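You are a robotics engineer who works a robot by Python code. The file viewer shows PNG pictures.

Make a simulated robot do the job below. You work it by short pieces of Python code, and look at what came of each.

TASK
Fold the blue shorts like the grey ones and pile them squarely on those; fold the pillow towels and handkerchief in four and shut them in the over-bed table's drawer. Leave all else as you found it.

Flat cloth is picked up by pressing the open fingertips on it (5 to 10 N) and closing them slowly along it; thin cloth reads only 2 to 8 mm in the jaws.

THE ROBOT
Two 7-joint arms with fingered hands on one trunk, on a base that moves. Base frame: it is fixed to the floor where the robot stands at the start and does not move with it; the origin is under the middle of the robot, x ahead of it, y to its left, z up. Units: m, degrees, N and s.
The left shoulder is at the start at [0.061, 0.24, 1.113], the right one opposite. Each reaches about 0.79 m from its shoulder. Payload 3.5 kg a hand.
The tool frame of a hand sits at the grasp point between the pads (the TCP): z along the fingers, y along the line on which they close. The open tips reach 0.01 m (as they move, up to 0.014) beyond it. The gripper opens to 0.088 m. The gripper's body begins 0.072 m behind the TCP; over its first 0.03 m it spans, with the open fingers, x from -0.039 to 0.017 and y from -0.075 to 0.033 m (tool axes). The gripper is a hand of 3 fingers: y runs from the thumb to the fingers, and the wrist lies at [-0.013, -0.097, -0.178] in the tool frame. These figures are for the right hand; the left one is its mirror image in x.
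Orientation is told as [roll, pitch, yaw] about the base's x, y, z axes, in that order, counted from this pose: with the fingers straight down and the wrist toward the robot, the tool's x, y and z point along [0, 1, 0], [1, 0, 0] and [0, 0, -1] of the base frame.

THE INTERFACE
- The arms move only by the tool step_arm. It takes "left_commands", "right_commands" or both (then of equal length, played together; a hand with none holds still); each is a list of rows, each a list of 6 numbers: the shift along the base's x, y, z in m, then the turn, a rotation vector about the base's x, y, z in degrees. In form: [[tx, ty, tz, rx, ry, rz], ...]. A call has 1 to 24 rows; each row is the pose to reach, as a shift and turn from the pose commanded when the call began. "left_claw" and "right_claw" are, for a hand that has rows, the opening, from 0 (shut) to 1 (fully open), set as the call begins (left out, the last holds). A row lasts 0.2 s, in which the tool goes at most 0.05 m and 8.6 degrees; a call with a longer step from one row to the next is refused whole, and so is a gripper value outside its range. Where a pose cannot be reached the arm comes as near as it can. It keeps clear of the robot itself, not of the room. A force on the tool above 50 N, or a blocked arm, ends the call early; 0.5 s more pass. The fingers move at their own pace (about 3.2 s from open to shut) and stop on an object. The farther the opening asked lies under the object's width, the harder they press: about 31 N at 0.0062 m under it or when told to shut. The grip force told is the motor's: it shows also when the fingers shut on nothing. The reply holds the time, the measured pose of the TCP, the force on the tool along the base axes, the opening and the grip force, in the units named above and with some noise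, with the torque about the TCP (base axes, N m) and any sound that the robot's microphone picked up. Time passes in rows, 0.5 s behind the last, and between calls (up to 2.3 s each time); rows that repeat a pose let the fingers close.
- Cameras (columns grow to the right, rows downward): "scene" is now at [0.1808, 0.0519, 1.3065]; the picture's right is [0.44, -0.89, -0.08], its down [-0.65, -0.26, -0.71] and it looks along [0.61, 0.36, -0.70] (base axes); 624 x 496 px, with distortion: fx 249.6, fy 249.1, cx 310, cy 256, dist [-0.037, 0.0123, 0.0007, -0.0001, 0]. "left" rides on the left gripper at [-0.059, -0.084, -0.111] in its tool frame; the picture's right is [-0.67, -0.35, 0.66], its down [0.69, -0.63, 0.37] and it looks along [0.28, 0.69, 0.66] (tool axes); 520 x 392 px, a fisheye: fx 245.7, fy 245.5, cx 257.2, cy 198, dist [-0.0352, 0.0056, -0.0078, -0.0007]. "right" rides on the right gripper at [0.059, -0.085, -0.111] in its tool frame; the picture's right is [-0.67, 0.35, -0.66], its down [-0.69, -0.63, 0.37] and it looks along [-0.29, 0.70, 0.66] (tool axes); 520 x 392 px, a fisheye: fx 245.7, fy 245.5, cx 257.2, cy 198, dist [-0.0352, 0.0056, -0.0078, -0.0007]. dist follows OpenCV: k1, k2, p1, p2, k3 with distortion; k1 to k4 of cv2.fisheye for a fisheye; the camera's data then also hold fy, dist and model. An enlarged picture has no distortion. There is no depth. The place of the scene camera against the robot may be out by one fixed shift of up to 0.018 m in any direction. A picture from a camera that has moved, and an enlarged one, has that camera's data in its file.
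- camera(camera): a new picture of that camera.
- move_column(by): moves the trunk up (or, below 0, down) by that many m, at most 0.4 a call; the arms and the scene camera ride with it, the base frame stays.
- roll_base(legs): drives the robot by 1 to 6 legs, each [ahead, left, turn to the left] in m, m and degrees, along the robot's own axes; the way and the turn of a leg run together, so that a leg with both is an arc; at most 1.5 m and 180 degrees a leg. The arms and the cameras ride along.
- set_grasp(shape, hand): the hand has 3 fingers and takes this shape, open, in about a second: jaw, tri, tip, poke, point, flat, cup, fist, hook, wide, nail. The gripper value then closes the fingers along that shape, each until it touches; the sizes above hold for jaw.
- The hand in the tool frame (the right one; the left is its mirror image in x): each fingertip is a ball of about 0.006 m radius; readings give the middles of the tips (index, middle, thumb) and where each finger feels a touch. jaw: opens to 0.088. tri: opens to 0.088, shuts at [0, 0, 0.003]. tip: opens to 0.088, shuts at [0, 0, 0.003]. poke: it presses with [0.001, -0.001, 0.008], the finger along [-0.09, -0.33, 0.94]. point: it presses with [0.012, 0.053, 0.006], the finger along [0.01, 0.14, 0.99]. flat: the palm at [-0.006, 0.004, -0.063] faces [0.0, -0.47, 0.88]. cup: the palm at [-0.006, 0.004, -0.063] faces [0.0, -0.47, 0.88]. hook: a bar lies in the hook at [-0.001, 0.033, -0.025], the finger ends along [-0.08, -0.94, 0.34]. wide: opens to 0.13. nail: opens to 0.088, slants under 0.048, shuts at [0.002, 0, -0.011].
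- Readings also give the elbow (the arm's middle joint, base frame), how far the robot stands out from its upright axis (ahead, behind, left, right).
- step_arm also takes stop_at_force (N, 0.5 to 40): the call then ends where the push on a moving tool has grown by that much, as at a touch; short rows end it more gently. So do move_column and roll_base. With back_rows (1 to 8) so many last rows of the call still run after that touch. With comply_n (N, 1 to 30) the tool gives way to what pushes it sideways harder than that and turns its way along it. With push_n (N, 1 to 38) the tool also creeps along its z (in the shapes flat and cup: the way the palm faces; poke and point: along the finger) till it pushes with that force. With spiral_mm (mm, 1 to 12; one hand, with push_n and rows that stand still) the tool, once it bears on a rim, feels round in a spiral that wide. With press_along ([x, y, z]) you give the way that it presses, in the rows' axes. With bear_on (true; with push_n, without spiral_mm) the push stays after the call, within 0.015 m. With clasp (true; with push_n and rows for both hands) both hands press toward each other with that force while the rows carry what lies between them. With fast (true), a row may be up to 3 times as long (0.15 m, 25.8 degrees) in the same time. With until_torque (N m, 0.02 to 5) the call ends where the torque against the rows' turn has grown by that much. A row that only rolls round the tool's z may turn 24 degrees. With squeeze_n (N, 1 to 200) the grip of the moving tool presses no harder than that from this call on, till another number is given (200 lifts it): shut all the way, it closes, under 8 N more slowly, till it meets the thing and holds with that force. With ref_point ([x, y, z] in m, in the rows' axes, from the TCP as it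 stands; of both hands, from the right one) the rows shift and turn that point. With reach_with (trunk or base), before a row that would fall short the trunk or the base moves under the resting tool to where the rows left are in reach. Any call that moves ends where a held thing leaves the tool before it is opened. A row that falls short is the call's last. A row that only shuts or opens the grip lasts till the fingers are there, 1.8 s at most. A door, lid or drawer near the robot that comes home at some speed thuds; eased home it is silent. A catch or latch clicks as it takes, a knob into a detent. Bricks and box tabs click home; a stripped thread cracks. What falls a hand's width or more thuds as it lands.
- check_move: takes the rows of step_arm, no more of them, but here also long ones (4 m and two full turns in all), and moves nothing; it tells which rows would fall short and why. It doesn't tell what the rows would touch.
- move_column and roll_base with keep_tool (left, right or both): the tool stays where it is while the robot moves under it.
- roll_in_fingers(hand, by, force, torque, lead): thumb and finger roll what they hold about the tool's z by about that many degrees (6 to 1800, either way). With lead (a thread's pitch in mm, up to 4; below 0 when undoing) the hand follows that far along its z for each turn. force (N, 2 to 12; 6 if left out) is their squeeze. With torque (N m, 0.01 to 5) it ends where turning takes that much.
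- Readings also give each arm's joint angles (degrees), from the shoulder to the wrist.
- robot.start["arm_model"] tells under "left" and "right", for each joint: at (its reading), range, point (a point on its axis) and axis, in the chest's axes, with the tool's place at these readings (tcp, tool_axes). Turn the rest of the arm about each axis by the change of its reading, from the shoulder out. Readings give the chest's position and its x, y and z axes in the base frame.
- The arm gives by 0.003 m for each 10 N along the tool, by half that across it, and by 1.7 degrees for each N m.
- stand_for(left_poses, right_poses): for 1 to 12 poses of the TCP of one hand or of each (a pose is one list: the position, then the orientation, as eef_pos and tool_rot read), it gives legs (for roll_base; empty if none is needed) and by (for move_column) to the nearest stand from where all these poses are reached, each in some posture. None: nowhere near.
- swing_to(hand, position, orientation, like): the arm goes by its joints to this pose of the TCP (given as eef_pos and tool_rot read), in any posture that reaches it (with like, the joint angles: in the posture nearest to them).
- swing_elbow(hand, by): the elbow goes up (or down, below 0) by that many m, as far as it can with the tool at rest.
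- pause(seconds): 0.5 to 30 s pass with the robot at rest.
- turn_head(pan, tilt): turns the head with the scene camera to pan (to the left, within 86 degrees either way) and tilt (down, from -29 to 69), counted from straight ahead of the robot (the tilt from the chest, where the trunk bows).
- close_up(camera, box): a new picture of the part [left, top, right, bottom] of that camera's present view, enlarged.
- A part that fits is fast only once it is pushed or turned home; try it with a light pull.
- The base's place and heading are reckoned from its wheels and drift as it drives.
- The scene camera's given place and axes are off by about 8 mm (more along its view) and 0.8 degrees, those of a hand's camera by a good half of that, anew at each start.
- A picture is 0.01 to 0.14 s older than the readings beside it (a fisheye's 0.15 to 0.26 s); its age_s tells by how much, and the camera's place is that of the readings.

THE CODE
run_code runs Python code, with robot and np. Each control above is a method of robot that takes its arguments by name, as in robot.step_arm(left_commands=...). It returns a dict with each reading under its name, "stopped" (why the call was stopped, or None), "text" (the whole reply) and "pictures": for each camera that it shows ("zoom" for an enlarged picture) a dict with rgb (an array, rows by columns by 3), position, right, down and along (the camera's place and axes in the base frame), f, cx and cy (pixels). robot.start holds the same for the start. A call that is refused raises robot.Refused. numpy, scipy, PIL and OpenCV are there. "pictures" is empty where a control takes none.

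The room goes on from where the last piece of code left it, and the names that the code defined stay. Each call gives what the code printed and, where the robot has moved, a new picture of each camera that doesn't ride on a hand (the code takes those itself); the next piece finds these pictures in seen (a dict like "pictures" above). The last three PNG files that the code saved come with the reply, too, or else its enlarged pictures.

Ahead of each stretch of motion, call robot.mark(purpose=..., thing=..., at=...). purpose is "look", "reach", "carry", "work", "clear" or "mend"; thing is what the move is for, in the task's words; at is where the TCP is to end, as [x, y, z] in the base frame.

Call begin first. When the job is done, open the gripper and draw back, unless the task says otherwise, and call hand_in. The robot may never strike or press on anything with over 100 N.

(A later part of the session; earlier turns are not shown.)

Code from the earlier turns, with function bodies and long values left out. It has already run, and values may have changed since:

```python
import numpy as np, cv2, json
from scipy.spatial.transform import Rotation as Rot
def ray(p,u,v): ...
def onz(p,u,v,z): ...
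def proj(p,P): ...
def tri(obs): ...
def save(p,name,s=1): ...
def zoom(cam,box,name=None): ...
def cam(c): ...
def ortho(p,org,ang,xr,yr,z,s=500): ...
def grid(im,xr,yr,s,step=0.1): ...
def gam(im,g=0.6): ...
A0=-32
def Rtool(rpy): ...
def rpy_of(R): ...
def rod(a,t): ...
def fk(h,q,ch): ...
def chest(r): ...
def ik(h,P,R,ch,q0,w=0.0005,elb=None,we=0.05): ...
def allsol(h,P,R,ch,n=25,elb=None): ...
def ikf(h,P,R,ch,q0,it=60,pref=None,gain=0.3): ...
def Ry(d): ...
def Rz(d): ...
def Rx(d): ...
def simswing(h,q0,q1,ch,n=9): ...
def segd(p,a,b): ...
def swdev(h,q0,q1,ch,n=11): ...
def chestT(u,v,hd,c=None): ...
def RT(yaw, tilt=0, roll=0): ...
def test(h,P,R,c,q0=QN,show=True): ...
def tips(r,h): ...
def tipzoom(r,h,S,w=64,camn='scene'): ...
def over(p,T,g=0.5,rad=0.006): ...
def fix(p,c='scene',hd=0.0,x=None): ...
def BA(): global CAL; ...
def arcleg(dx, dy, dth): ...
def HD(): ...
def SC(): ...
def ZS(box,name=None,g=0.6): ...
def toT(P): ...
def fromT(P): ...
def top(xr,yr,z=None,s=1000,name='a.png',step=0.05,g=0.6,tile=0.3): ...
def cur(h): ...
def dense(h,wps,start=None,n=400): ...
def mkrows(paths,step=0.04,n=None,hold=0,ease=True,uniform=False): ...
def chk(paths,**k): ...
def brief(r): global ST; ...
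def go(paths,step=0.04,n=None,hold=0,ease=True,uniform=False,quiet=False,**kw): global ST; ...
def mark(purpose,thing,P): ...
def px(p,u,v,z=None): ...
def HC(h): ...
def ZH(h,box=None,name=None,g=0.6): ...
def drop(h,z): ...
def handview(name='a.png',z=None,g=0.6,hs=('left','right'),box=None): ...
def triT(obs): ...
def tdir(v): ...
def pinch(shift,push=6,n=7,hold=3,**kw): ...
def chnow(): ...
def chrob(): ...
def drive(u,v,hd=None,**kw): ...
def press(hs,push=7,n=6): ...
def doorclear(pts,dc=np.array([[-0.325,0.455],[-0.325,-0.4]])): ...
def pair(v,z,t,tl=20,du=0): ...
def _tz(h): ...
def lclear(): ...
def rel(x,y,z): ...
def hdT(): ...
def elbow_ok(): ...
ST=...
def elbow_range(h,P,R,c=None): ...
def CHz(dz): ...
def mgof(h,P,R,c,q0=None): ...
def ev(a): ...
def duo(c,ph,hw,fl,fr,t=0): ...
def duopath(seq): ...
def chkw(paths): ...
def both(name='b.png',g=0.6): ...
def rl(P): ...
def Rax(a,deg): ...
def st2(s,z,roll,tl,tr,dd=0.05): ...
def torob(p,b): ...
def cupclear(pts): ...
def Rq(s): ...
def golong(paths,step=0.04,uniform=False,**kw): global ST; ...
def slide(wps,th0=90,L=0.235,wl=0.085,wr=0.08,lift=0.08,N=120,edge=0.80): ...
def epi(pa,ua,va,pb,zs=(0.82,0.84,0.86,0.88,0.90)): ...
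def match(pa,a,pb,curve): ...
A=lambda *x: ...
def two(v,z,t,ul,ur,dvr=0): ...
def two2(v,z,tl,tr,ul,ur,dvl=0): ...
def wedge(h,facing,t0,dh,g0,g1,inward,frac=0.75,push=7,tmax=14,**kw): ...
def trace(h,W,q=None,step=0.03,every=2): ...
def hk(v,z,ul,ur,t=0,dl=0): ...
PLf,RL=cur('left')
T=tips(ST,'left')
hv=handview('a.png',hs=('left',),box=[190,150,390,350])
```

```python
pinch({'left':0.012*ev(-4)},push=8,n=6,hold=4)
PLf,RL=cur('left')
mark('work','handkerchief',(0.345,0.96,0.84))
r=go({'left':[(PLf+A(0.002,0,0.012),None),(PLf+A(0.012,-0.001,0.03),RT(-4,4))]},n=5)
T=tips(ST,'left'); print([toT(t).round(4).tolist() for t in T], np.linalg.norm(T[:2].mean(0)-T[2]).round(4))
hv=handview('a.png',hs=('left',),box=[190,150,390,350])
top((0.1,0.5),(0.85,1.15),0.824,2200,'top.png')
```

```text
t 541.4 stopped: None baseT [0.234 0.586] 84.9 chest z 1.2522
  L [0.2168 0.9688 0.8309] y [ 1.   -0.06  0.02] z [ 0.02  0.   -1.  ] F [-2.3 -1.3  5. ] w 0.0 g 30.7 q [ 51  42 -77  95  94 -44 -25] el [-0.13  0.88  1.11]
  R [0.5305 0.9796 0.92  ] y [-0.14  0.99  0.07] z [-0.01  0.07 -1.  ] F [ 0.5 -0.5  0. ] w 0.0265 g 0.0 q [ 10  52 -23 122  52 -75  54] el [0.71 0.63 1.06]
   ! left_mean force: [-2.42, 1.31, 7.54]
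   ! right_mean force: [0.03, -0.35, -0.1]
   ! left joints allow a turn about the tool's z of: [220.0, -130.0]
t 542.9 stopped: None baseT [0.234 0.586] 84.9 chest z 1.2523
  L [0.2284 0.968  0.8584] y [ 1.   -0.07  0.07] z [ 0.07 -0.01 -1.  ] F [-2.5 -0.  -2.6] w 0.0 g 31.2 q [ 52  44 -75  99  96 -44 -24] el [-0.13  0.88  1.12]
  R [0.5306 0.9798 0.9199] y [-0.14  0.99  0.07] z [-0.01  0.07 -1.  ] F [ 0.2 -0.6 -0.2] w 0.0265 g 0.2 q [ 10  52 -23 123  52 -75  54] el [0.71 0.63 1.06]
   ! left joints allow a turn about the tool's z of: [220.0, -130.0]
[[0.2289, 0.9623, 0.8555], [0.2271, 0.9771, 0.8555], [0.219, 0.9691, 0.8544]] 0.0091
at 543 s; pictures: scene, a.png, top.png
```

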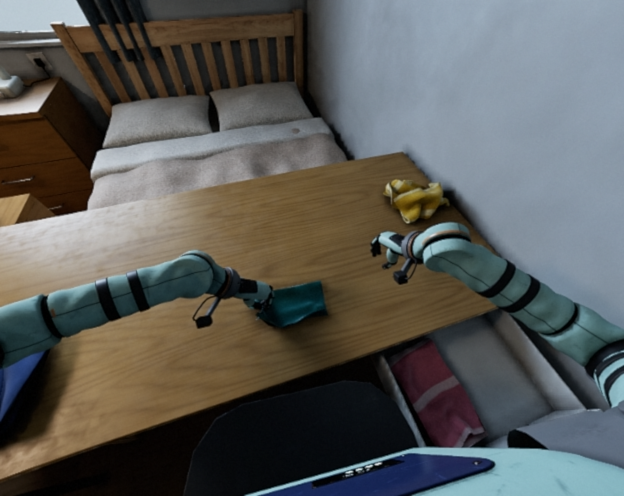

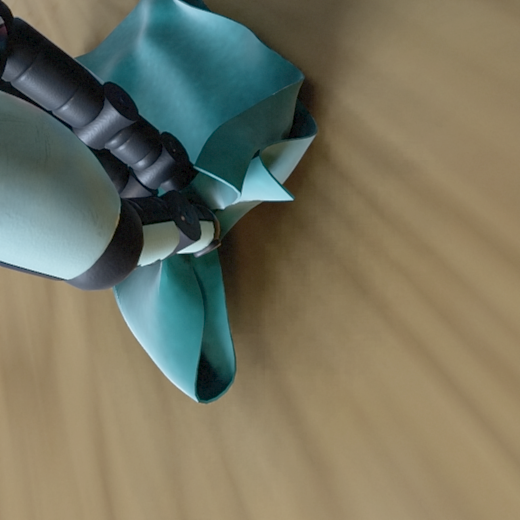

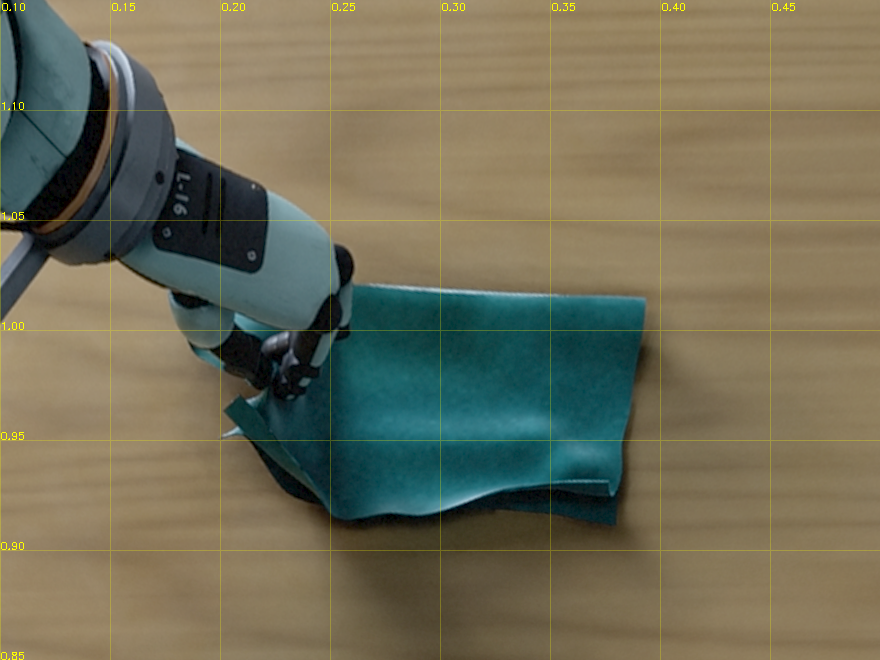

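```python
W={'left':[(A(0.258,0.967,0.88),RT(-4,-2)),(A(0.298,0.966,0.878),RT(-4,-14)),(A(0.324,0.965,0.858),RT(-4,-26)),(A(0.33,0.965,0.845),RT(-4,-30))]}
if chkw(W):
    r=go(W,step=0.014)
    hv=handview('a.png',hs=('left',),box=[170,130,390,350])
    top((0.15,0.5),(0.85,1.1),0.826,2600,'top.png')
    z2=ZH('right',[10,110,150,250],'z2.png',0.55)
```

```text
every row is in reach
t 546.9 stopped: None baseT [0.234 0.586] 84.9 chest z 1.2523
  L [0.3304 0.9642 0.8451] y [ 0.87 -0.06 -0.5 ] z [-0.49  0.03 -0.87] F [-2.5 -0.6 -0.8] w 0.0 g 31.3 q [ 74  10 -90  72  97 -74  11] el [0.07 0.92 1.16]
  R [0.5309 0.9798 0.9198] y [-0.14  0.99  0.07] z [-0.01  0.07 -1.  ] F [ 0.7 -0.4  0. ] w 0.0265 g 0.0 q [ 10  52 -23 123  51 -75  54] el [0.71 0.63 1.06]
   ! left joints allow a turn about the tool's z of: [40.0, -100.0]
at 547 s; pictures: scene, a.png, top.png, z2.png
```

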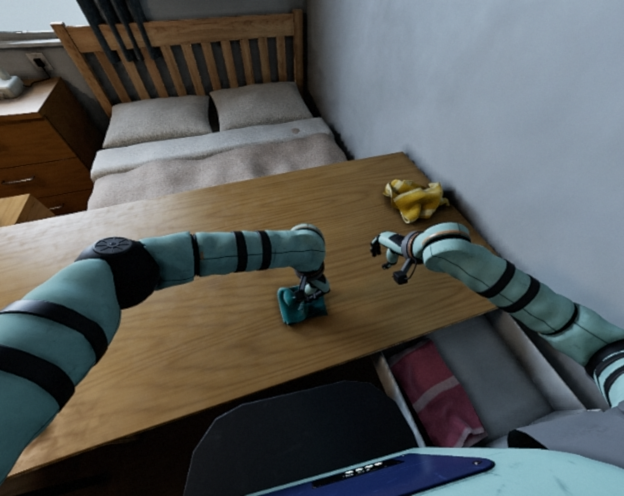

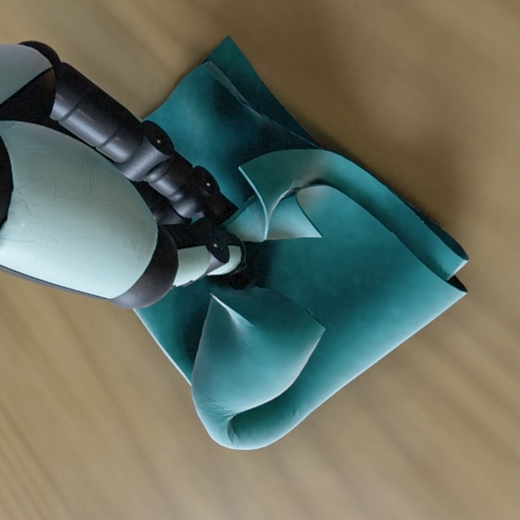

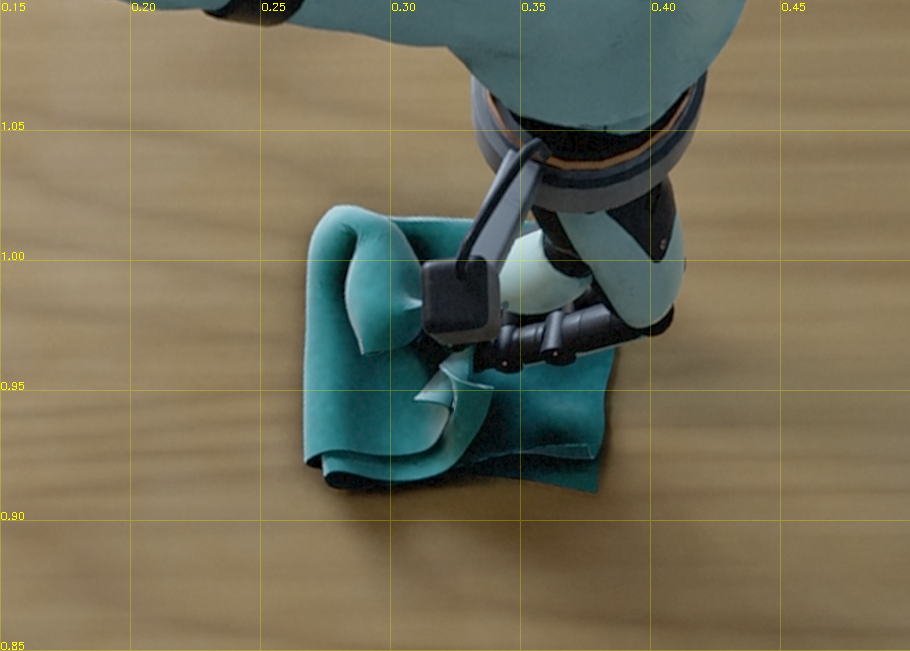

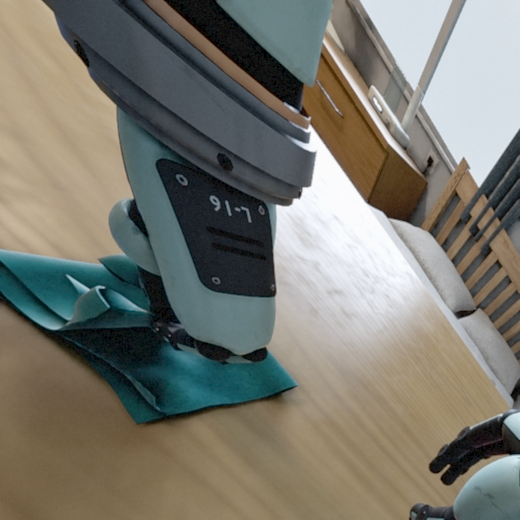

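```python
W={'left':[(A(0.345,0.965,0.846),RT(-4,-30)),(A(0.357,0.965,0.841),RT(-4,-30))]}
r=go(W,step=0.008)
hv=handview('a.png',hs=('left',),box=[170,130,390,350])
top((0.15,0.5),(0.85,1.1),0.826,2600,'top.png')
```

```text
t 548.2 stopped: None baseT [0.234 0.586] 84.9 chest z 1.2523
  L [0.3565 0.9653 0.8414] y [ 0.86 -0.06 -0.5 ] z [-0.5   0.03 -0.86] F [-3.9 -0.1  0.9] w 0.0 g 30.8 q [ 74   3 -89  63  98 -74   8] el [0.1  0.91 1.15]
  R [0.531  0.9798 0.9197] y [-0.14  0.99  0.07] z [-0.01  0.07 -1.  ] F [ 0.5 -0.4  0.1] w 0.0265 g 0.0 q [ 10  52 -23 123  51 -75  54] el [0.71 0.63 1.06]
   ! left joints allow a turn about the tool's z of: [30.0, -90.0]
at 548 s; pictures: scene, a.png, top.png
```

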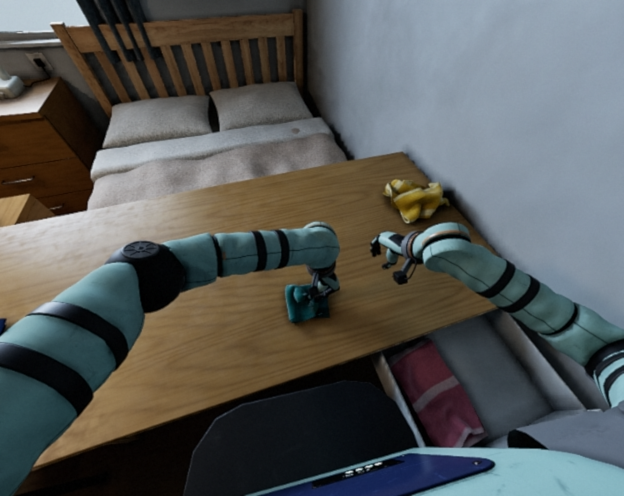

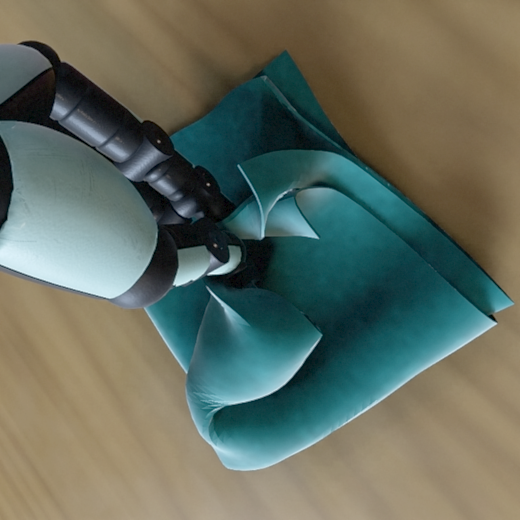

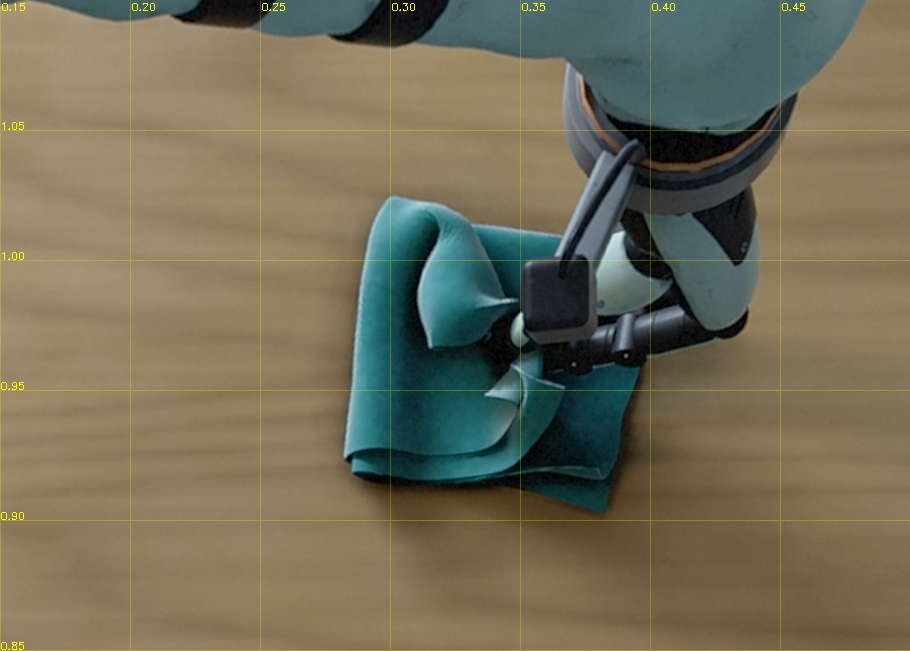

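```python
W={'left':[(A(0.364,0.965,0.841),RT(-4,-18)),(A(0.372,0.966,0.840),RT(-4,-6)),(A(0.39,0.969,0.839),RT(-4,0)),(A(0.415,0.972,0.839),RT(-4,3)),(A(0.422,0.972,0.853),RT(-4,5)),(A(0.40,0.972,0.89),RT(-4,8))]}
if chkw(W):
    mark('clear','handkerchief',(0.40,0.972,0.89))
    r=go(W,n=16,uniform=True,ease=False,left_claw=0.25)
    hv=handview('a.png',hs=('left',),box=[220,150,440,370])
    top((0.15,0.5),(0.85,1.1),0.826,2600,'top.png')
```

```text
every row is in reach
t 552.0 stopped: None baseT [0.234 0.586] 84.9 chest z 1.2527
  L [0.4005 0.9721 0.8892] y [ 0.99 -0.07  0.14] z [ 0.14 -0.   -0.99] F [ 1.   0.5 -0.6] w 0.0245 g 0.0 q [ 62  18 -75  80  91 -44 -13] el [0.01 0.91 1.11]
  R [0.5313 0.9797 0.9196] y [-0.14  0.99  0.07] z [-0.01  0.07 -1.  ] F [ 0.8 -0.7  0.6] w 0.0265 g 0.0 q [ 10  53 -23 123  51 -74  54] el [0.71 0.63 1.07]
   ! left joints allow a turn about the tool's z of: [70.0, -100.0]
at 552 s; pictures: scene, a.png, top.png
```

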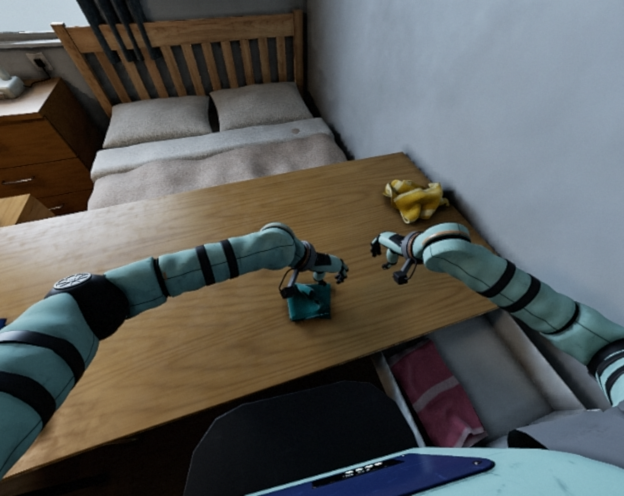

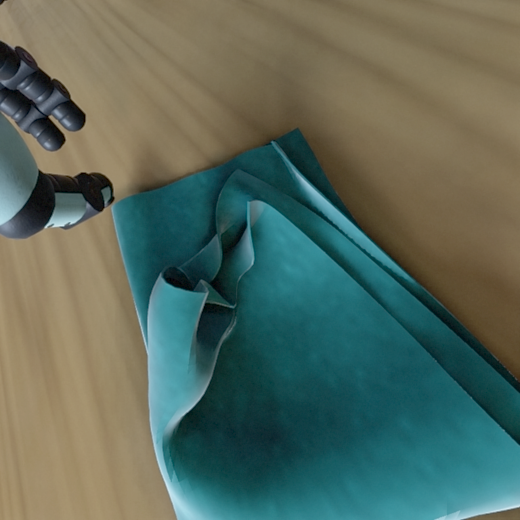

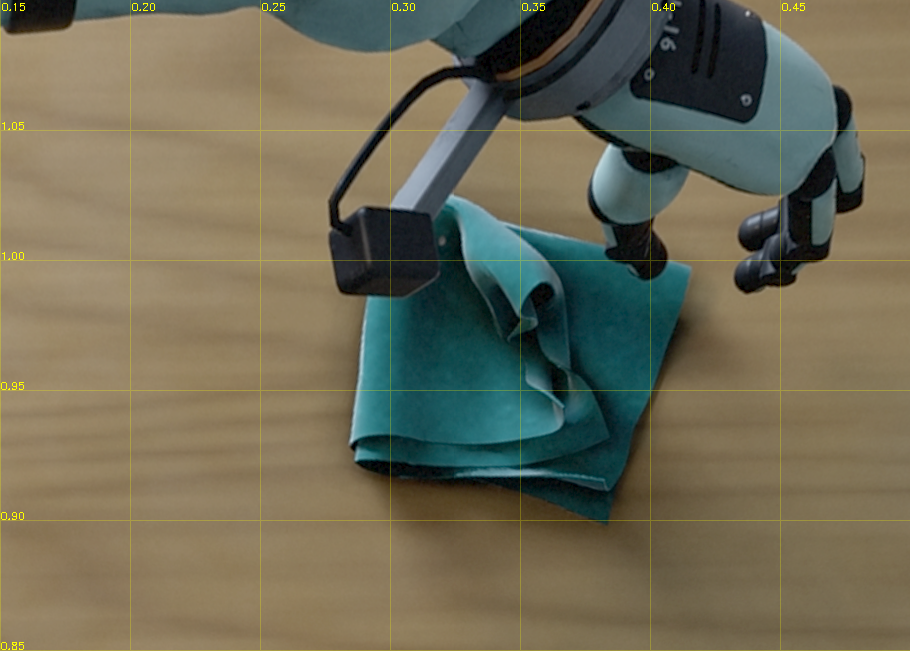

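```python
def iron(h,pin,facing,zt,g0=0.02,g1=0.098,dh=0.0025,push=5,hold=3):
    """thumb stays at pin, fingers sweep out as the jaw opens"""
    P0,R0=cur(h); t0=np.degrees(np.arcsin(R0[2,1])); n=int(np.ceil((g1-g0)/0.0055)); rows=[]
    for i in range(1,n+hold+1):
        g=min(g0+0.0055*i,g1); t=np.degrees(np.arcsin(dh/g))
        rows.append(np.r_[Rz(A0)@(ev(facing)*(g-g0)/2),Rz(A0)@Rot.from_matrix(RT(facing,t)@R0.T).as_rotvec(degrees=True)].round(5).tolist())
    r=robot.step_arm(**{h+'_commands':rows,h+'_claw':min(1,(g1-0.012)/0.087)},push_n=push,press_along=[0,0,-1]); brief(r)
    print(h,[toT(t).round(4).tolist() for t in tips(ST,h)]); return r
pin=A(0.302,0.951,0); fc=29
c0=pin+0.0105*ev(fc)
W={'left':[(A(0.35,0.962,0.895),RT(10,8)),(A(c0[0]-0.004,c0[1]-0.002,0.872),RT(fc,7)),(A(c0[0],c0[1],0.838),RT(fc,7))]}
if chkw(W):
    mark('work','handkerchief',(0.345,0.975,0.833))
    r=go(W,step=0.016,left_claw=0.1,quiet=True)
    press(['left'],5,5)
    hv=handview('a.png',hs=('left',),box=[170,130,390,350])
```

```text
every row is in reach
t 557.0 stopped: None baseT [0.234 0.586] 84.9 chest z 1.2527
  L [0.3105 0.9554 0.8358] y [0.87 0.48 0.12] z [ 0.11  0.06 -0.99] F [-1.7  0.2  1.7] w 0.0088 g 0.0 q [ 39  28 -69 101  39 -53  41] el [-0.08  0.84  1.04]
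  R [0.5309 0.9797 0.9198] y [-0.14  0.99  0.07] z [-0.01  0.07 -1.  ] F [ 1.4 -0.8  0.2] w 0.0265 g 0.1 q [ 10  53 -23 122  51 -74  54] el [0.71 0.63 1.07]
   ! left_mean force: [-1.28, 0.67, 1.89]
   ! right_mean force: [0.91, -1.36, 0.02]
   ! left joints allow a turn about the tool's z of: [30.0, -70.0]
left [[0.3224, 0.9556, 0.8335], [0.315, 0.9681, 0.8341], [0.3001, 0.9507, 0.8315]]
at 557 s; pictures: scene, a.png
```

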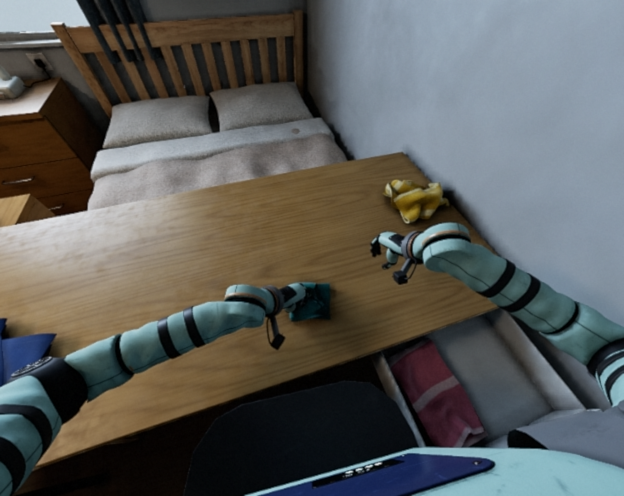

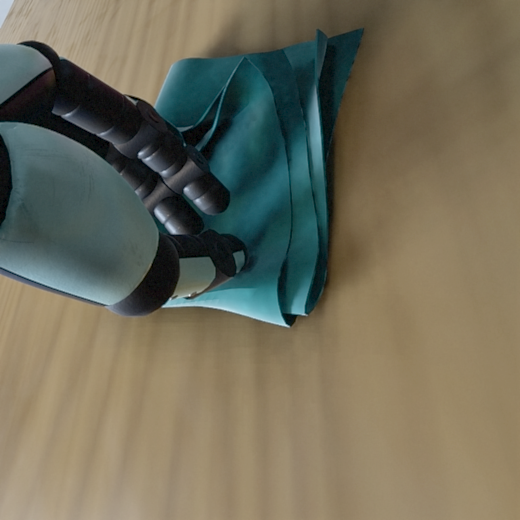

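```python
press(['left'],7,3)
iron('left',pin,fc,0.83,g0=0.021,g1=0.098,dh=0.002,push=6)
hv=handview('a.png',hs=('left',),box=[150,100,400,350])
top((0.15,0.5),(0.85,1.1),0.826,2600,'top.png')
```

```text
t 558.2 stopped: None baseT [0.234 0.586] 84.9 chest z 1.2528
  L [0.3108 0.9553 0.8335] y [0.87 0.48 0.12] z [ 0.11  0.06 -0.99] F [-2.4 -2.7  4.9] w 0.008 g 0.0 q [ 39  28 -69 100  39 -52  40] el [-0.08  0.84  1.04]
  R [0.5309 0.9793 0.9199] y [-0.14  0.99  0.07] z [-0.01  0.07 -1.  ] F [ 1.5 -0.6  0. ] w 0.0265 g 0.1 q [ 10  53 -23 122  51 -74  54] el [0.71 0.63 1.07]
   ! left_mean force: [-1.53, 0.32, 3.07]
   ! right_mean force: [0.95, -1.38, 0.04]
   ! left joints allow a turn about the tool's z of: [30.0, -70.0]
left [[0.3227, 0.9556, 0.8312], [0.3153, 0.968, 0.8318], [0.3014, 0.9498, 0.8292]]
t 562.0 stopped: None baseT [0.234 0.586] 84.9 chest z 1.2528
  L [0.344  0.9746 0.83  ] y [0.87 0.48 0.01] z [ 0.01  0.01 -1.  ] F [-2.4 -1.5  5.7] w 0.0825 g 0.0 q [ 47  20 -70  90  48 -58  40] el [-0.02  0.86  1.05]
  R [0.5309 0.9796 0.9199] y [-0.14  0.99  0.07] z [-0.01  0.07 -1.  ] F [ 0.7 -0.3  0.7] w 0.0265 g 0.0 q [ 10  53 -23 122  51 -74  54] el [0.71 0.63 1.07]
   ! left_mean force: [-3.9, -0.08, 5.64]
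   ! right_mean force: [0.33, -0.65, 0.71]
   ! left joints allow a turn about the tool's z of: [100.0, -60.0]
left [[0.3898, 0.9941, 0.8289], [0.3835, 1.0065, 0.828], [0.3024, 0.9513, 0.8272]]
at 562 s; pictures: scene, a.png, top.png
```

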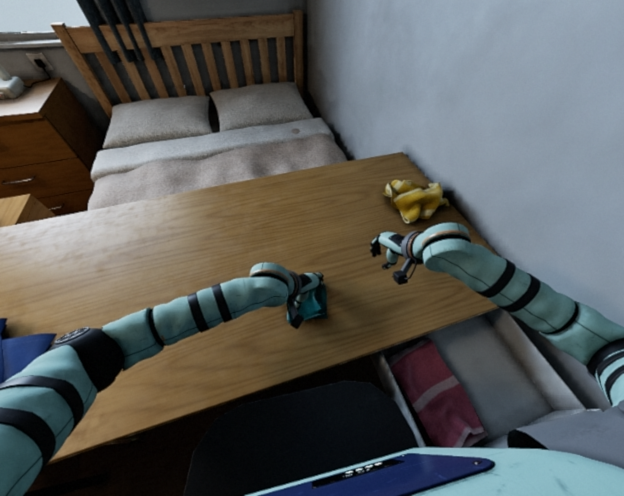

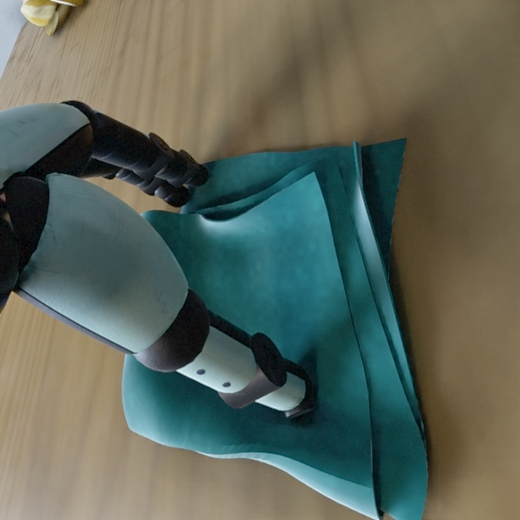

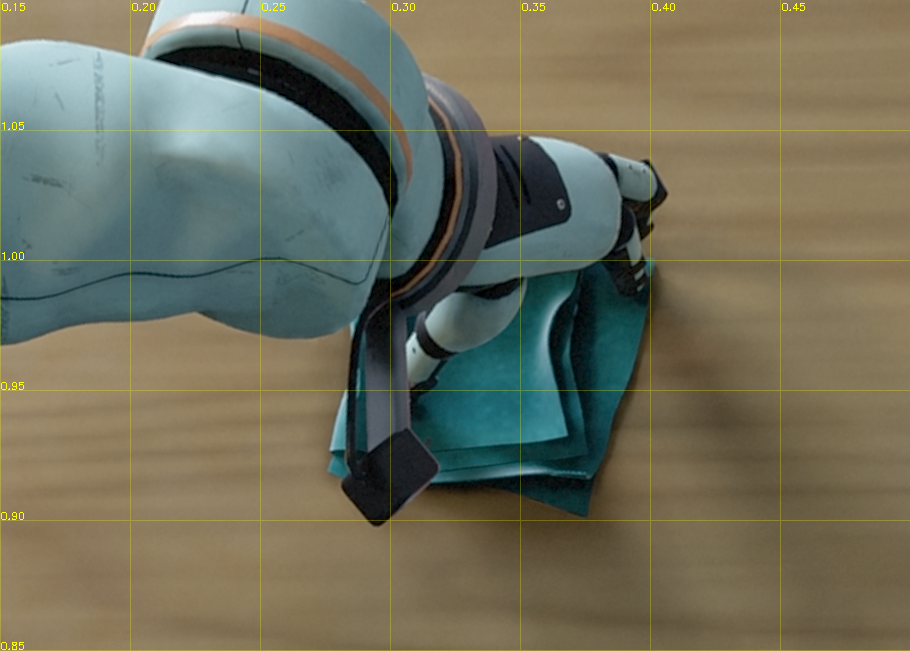

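```python
PLf,RL=cur('left')
mark('clear','handkerchief',(0.05,1.03,0.96))
W={'left':[(PLf+A(0,0,0.025),None),(A(0.25,0.99,0.92),RT(40,4)),(A(0.05,1.03,0.96),RT(70,6))]}
r=go(W,step=0.03,left_claw=0.5)
top((0.2,0.5),(0.85,1.08),0.826,3000,'top.png')
z2=ZH('right',[20,100,150,230],'z2.png',0.55)
```

```text
t 565.8 stopped: None baseT [0.234 0.586] 84.9 chest z 1.2524
  L [0.0501 1.0297 0.9576] y [0.34 0.93 0.12] z [ 0.04  0.11 -0.99] F [-1.4  0.1  0.4] w 0.0435 g 0.1 q [ 28  66 -43 127  49 -69  73] el [-0.25  0.77  1.14]
  R [0.53   0.9797 0.9201] y [-0.14  0.99  0.07] z [-0.01  0.07 -1.  ] F [0.6 0.2 0.4] w 0.0265 g 0.0 q [ 10  53 -23 122  51 -74  54] el [0.71 0.63 1.07]
   ! left joints allow a turn about the tool's z of: [280.0, -70.0]
at 566 s; pictures: scene, top.png, z2.png
```

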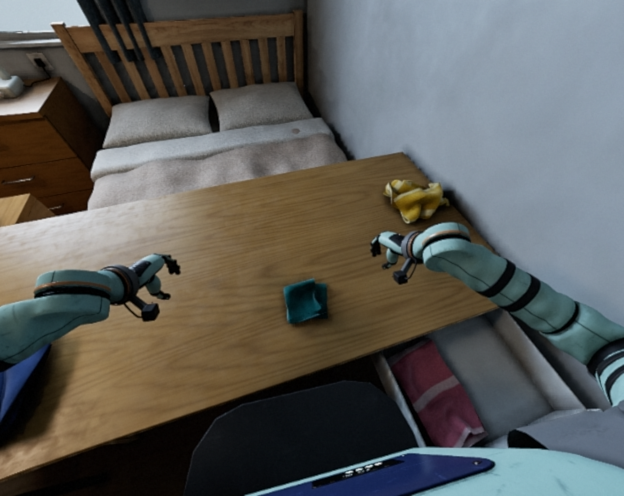

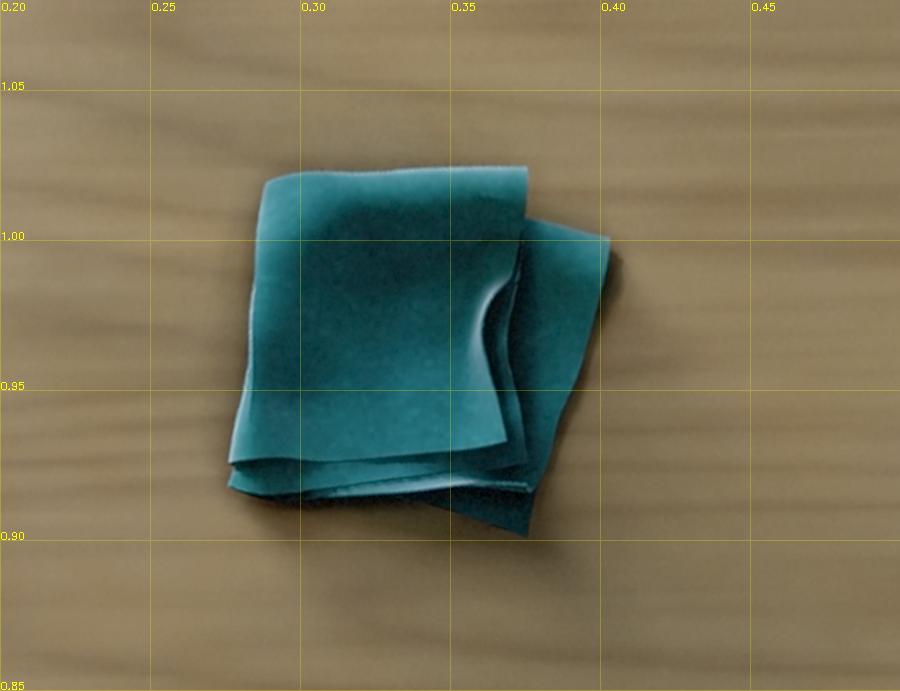

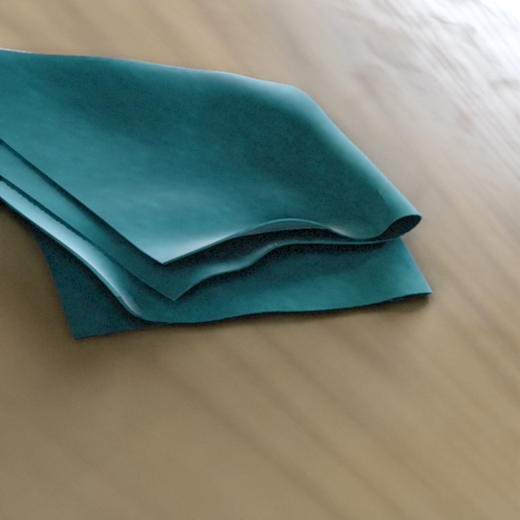

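```python
def byfing(Pf,R,g):  # TCP pose that puts the middle of the two fingertips at Pf
    return (np.array(Pf)-R@A(-0.002,g/2,0.003),R)
g=0.08
W={'right':[byfing(A(0.45,0.975,0.90),RT(94,0),g),byfing(A(0.345,0.96,0.865),RT(90,-6),g),byfing(A(0.336,0.958,0.835),RT(90,-6),g)]}
rest=[byfing(A(0.612,0.81,0.829),RT(90,-6),g),byfing(A(0.612,0.808,0.829),RT(90,20),g),byfing(A(0.612,0.806,0.829),RT(90,42),g),byfing(A(0.612,0.798,0.829),RT(90,42),0.012),(A(0.612,0.74,0.82),RT(90,32)),(A(0.612,0.69,0.755),RT(90,20))]
if chkw({'right':W['right']+rest}):
    mark('reach','handkerchief',tuple(W['right'][-1][0]))
    r=go(W,step=0.022,right_claw=0.78,quiet=True)
    press(['right'],6,6)
    hv=handview('a.png',hs=('right',),box=[130,110,350,330])
q=np.array(ST['right_joint angles'])
for P,R in rest: q,e,a,pts=test('right',P,R,chnow(),q); print('      clr',cupclear(pts))
```

```text
every row is in reach
t 570.4 stopped: None baseT [0.234 0.586] 84.9 chest z 1.2516
  L [0.0493 1.0298 0.9572] y [0.34 0.93 0.12] z [ 0.04  0.11 -0.99] F [-2.4  1.2 -0.9] w 0.0435 g 0.0 q [ 28  66 -43 127  49 -70  73] el [-0.25  0.77  1.14]
  R [0.3335 0.9187 0.8347] y [ 0.   1.  -0.1] z [-0.  -0.1 -1. ] F [-0.4  0.7  6.9] w 0.0685 g 0.0 q [  14   21  -48  116   30 -104   84] el [0.57 0.66 0.97]
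   ! left_mean force: [-0.56, 2.11, -1.71]
   ! right_mean force: [0.44, 0.85, 2.18]
   ! right joints allow a turn about the tool's z of: [40.0, -310.0]
right [[0.3284, 0.958, 0.828], [0.3425, 0.9577, 0.8273], [0.3336, 0.8781, 0.8356]]
  right [0.61   0.7705 0.8362] err 0.000 0.0 mg 12 [-24  81 -29 131  21 -46  78] el [0.77 0.51 1.19]
      clr 0.188
  right [0.61   0.7694 0.8181] err 0.000 0.0 mg 21 [-45  51 -12 121 -41 -16  88] el [0.67 0.39 1.12]
      clr 0.169
  right [0.61   0.7743 0.8045] err 0.000 0.0 mg 23 [-42   8  13 103 -57  38  48] el [0.49 0.38 1.02]
      clr 0.171
  right [0.61   0.7915 0.8272] err 0.000 0.0 mg 23 [-43  11  11 108 -56  31  54] el [0.5  0.38 1.03]
      clr 0.163
  right [0.612 0.74  0.82 ] err 0.000 0.0 mg 15 [-51  15  10 114 -65  26  69] el [0.51 0.34 1.06]
      clr 0.127
  right [0.612 0.69  0.755] err 0.000 0.0 mg 14 [-52  18   6 106 -72  23  75] el [0.52 0.34 1.07]
      clr 0.122
at 570 s; pictures: scene, a.png
```

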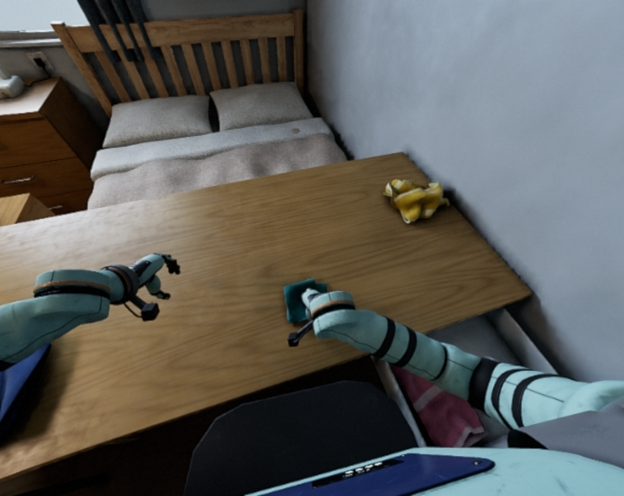

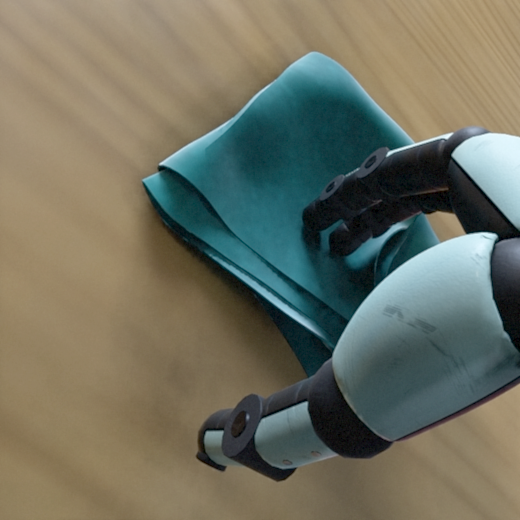

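```python
mark('carry','handkerchief',(0.612,0.69,0.755))
P0,R0=cur('right')
a=mkrows({'right':[(P0+A(0.035,-0.019,0),None)]},n=5)
r=robot.step_arm(**a,push_n=6,press_along=[0,0,-1]); brief(r)
hv=handview('a.png',hs=('right',),box=[130,110,350,330])
```

```text
t 571.9 stopped: None baseT [0.234 0.586] 84.9 chest z 1.2516
  L [0.0492 1.0297 0.9572] y [0.34 0.93 0.12] z [ 0.04  0.11 -0.99] F [-2.4  1.  -0.8] w 0.0435 g 0.1 q [ 28  66 -43 127  49 -70  73] el [-0.25  0.77  1.14]
  R [0.3678 0.9008 0.8349] y [-0.    1.   -0.09] z [-0.   -0.09 -1.  ] F [-1.6  1.8  5.3] w 0.0693 g 0.0 q [  10   27  -46  121   31 -101   82] el [0.6  0.64 0.98]
   ! right joints allow a turn about the tool's z of: [50.0, -310.0]
at 572 s; pictures: scene, a.png
```

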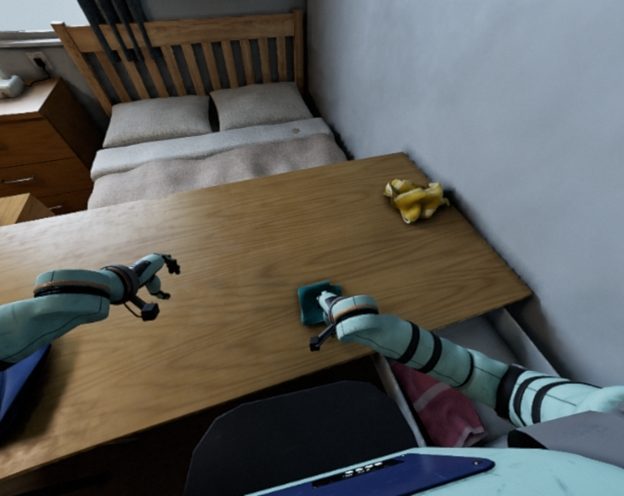

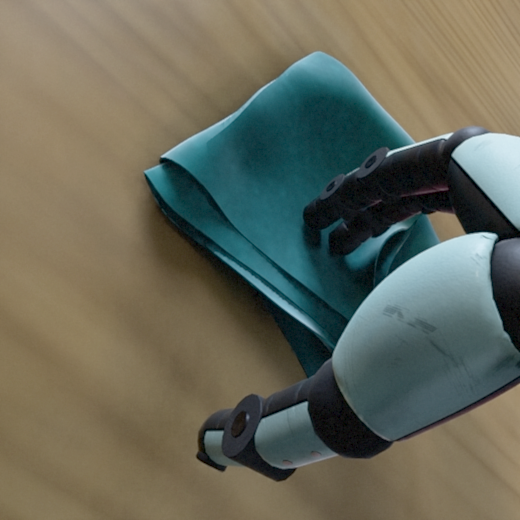

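```python
P0,R0=cur('right')
F=toT(tips(ST,'right')[:2].mean(0)); d=A(0.612,0.813,0)-F; d[2]=0
a=mkrows({'right':[(P0+d,None)]},step=0.022)
r=robot.step_arm(**a,push_n=6,press_along=[0,0,-1]); brief(r)
print([toT(t).round(4).tolist() for t in tips(ST,'right')])
hv=handview('a.png',hs=('right',),box=[130,110,350,330],g=0.5)
top((0.5,0.75),(0.7,0.92),0.8225,3000,'top.png')
```

```text
t 575.3 stopped: None baseT [0.234 0.586] 84.9 chest z 1.2516
  L [0.0497 1.0292 0.9576] y [0.34 0.93 0.12] z [ 0.04  0.11 -0.99] F [-2.2  0.4  0. ] w 0.0435 g 0.2 q [ 28  66 -43 127  49 -70  73] el [-0.25  0.77  1.14]
  R [0.61   0.7724 0.8353] y [-0.    1.   -0.09] z [-0.   -0.09 -1.  ] F [-1.9  0.4  6.3] w 0.0695 g 0.0 q [-29  76 -23 131  23 -46  71] el [0.76 0.49 1.18]
   ! right joints allow a turn about the tool's z of: [120.0, -30.0]
[[0.6052, 0.8131, 0.8285], [0.6185, 0.812, 0.8286], [0.6102, 0.7318, 0.8361]]
at 575 s; pictures: scene, a.png, top.png
```

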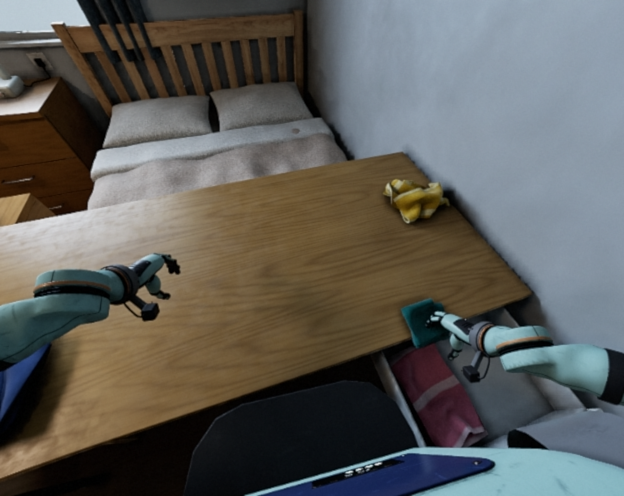

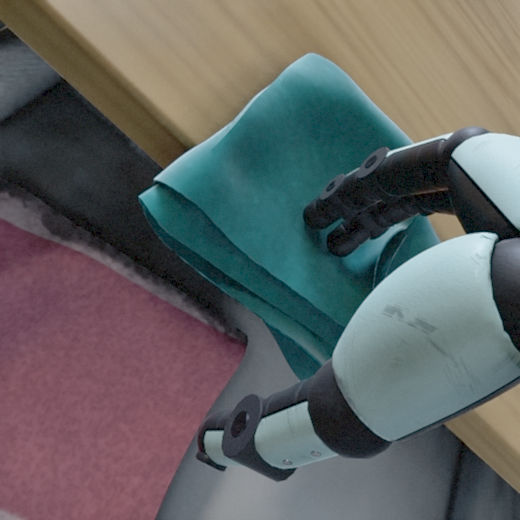

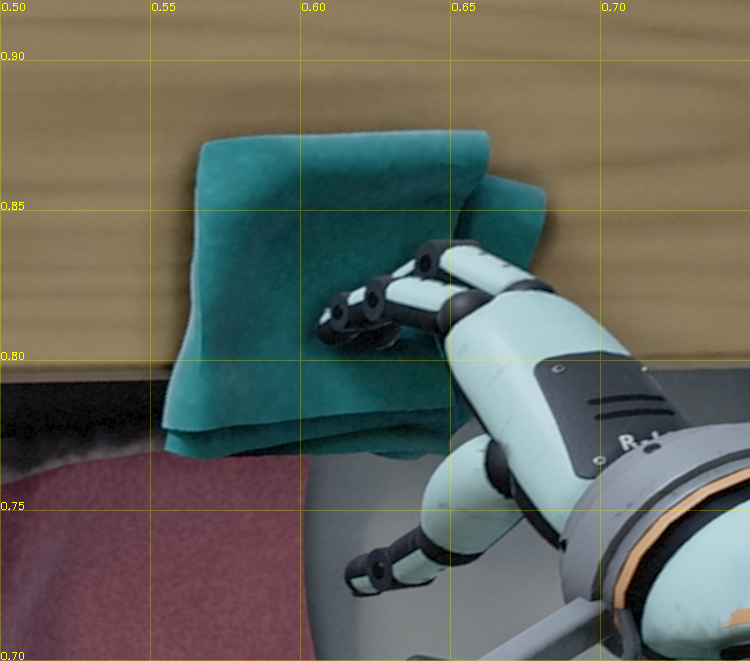

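```python
zf=0.8292
W={'right':[byfing(A(0.612,0.8115,zf),RT(90,8),0.075),byfing(A(0.612,0.810,zf),RT(90,24),0.069),byfing(A(0.612,0.808,zf),RT(90,40),0.063)]}
if chkw(W):
    r=go(W,n=9,uniform=True,ease=False,right_claw=0.58)
    print([toT(t).round(4).tolist() for t in tips(ST,'right')])
    hv=handview('a.png',hs=('right',),box=[130,110,350,330],g=0.5)
```

```text
every row is in reach
t 577.6 stopped: None baseT [0.234 0.586] 84.9 chest z 1.2515
  L [0.0495 1.029  0.9578] y [0.34 0.93 0.12] z [ 0.04  0.11 -0.99] F [-1.2 -0.  -1. ] w 0.0435 g 0.1 q [ 28  66 -43 127  49 -70  73] el [-0.25  0.77  1.14]
  R [0.6103 0.7797 0.8096] y [0.01 0.77 0.64] z [ 0.    0.64 -0.77] F [ 0.5 -2.7  2.9] w 0.053 g 0.0 q [-44  17   5 106 -38  27  42] el [0.53 0.37 1.04]
   ! right joints allow a turn about the tool's z of: [50.0, -180.0]
[[0.6063, 0.8073, 0.8274], [0.6192, 0.8063, 0.828], [0.61, 0.7571, 0.7863]]
at 578 s; pictures: scene, a.png
```

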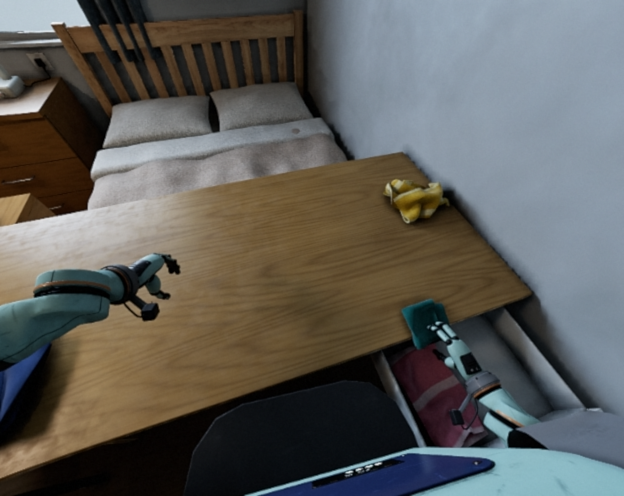

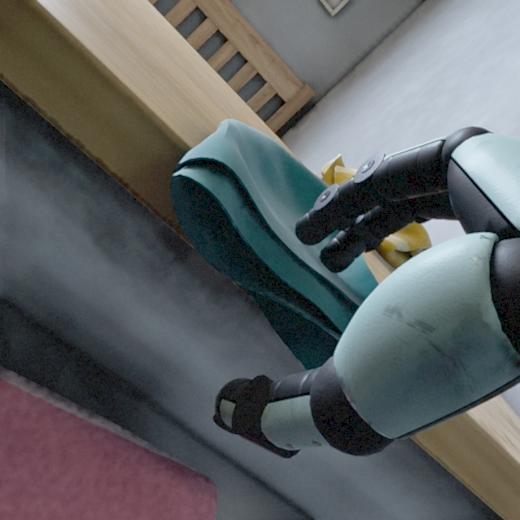

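```python
W={'right':[byfing(A(0.612,0.8035,0.8288),RT(90,42),0.04),byfing(A(0.612,0.7985,0.829),RT(90,44),0.012)]}
r=go(W,n=9,hold=4,uniform=True,ease=False,right_claw=0.0,squeeze_n=12)
T=tips(ST,'right'); print([toT(t).round(4).tolist() for t in T], np.linalg.norm(T[:2].mean(0)-T[2]).round(4))
hv=handview('a.png',hs=('right',),box=[130,110,350,330],g=0.5)
z1=ZS([390,285,480,365],'z1.png',0.5)
```

```text
t 580.9 stopped: None baseT [0.234 0.586] 84.9 chest z 1.2516
  L [0.0492 1.0286 0.9577] y [0.34 0.93 0.12] z [ 0.04  0.11 -0.99] F [-1.1 -0.1 -1.1] w 0.0435 g 0.1 q [ 28  66 -43 127  49 -70  73] el [-0.25  0.77  1.14]
  R [0.61   0.7918 0.8278] y [-0.    0.72  0.69] z [-0.    0.69 -0.72] F [-0.8 -2.   6.5] w 0.0 g 11.9 q [-43  16   7 107 -38  30  40] el [0.53 0.37 1.04]
   ! left_mean force: [-1.01, 0.54, -1.1]
   ! right_mean force: [-0.93, -1.59, 5.56]
   ! right joints allow a turn about the tool's z of: [50.0, -180.0]
[[0.6052, 0.795, 0.8263], [0.6197, 0.7972, 0.8285], [0.6119, 0.7873, 0.8182]] 0.0128
at 582 s; pictures: scene, a.png, z1.png
```

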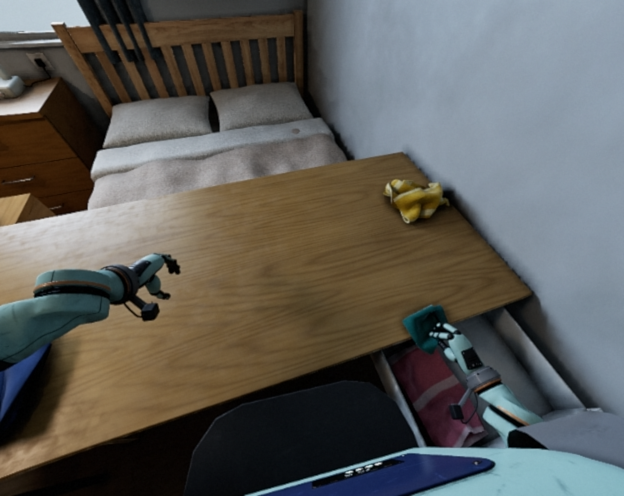

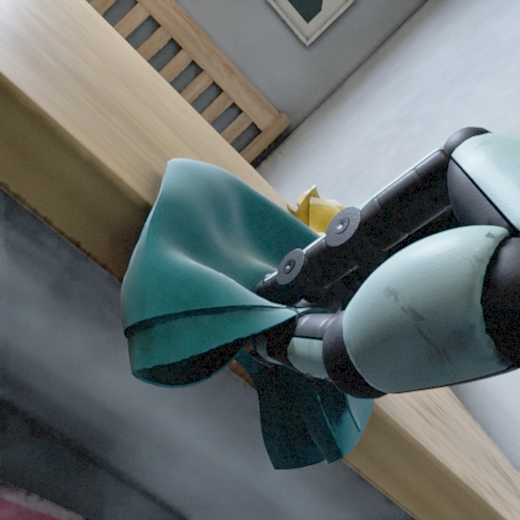

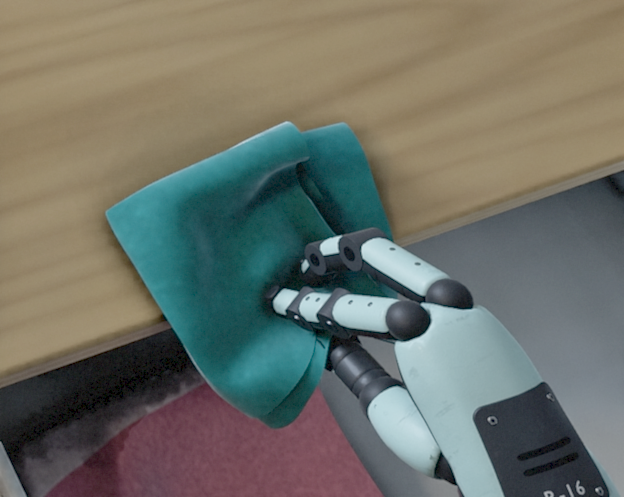

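```python
W={'right':[(A(0.61,0.765,0.834),RT(90,43)),(A(0.61,0.72,0.822),RT(90,38)),(A(0.61,0.70,0.79),RT(90,32)),(A(0.61,0.688,0.768),RT(90,28))]}
if chkw(W):
    r=go(W,step=0.015)
    hv=handview('a.png',hs=('right',),box=[130,110,350,330],g=0.45)
    z1=ZS([385,330,485,420],'z1.png',0.45)
```

```text
every row is in reach
t 584.9 stopped: None baseT [0.234 0.586] 84.9 chest z 1.2529
  L [0.0497 1.0287 0.9578] y [0.34 0.93 0.12] z [ 0.04  0.11 -0.99] F [-2.2 -0.1  0.1] w 0.0435 g 0.0 q [ 28  66 -43 127  49 -69  72] el [-0.25  0.77  1.14]
  R [0.6104 0.6896 0.7656] y [-0.    0.89  0.46] z [ 0.    0.46 -0.89] F [ 1.4 -1.5  1.4] w 0.0 g 11.4 q [-53  20   4 103 -41  27  42] el [0.53 0.34 1.08]
   ! right joints allow a turn about the tool's z of: [50.0, -180.0]
at 586 s; pictures: scene, a.png, z1.png
```

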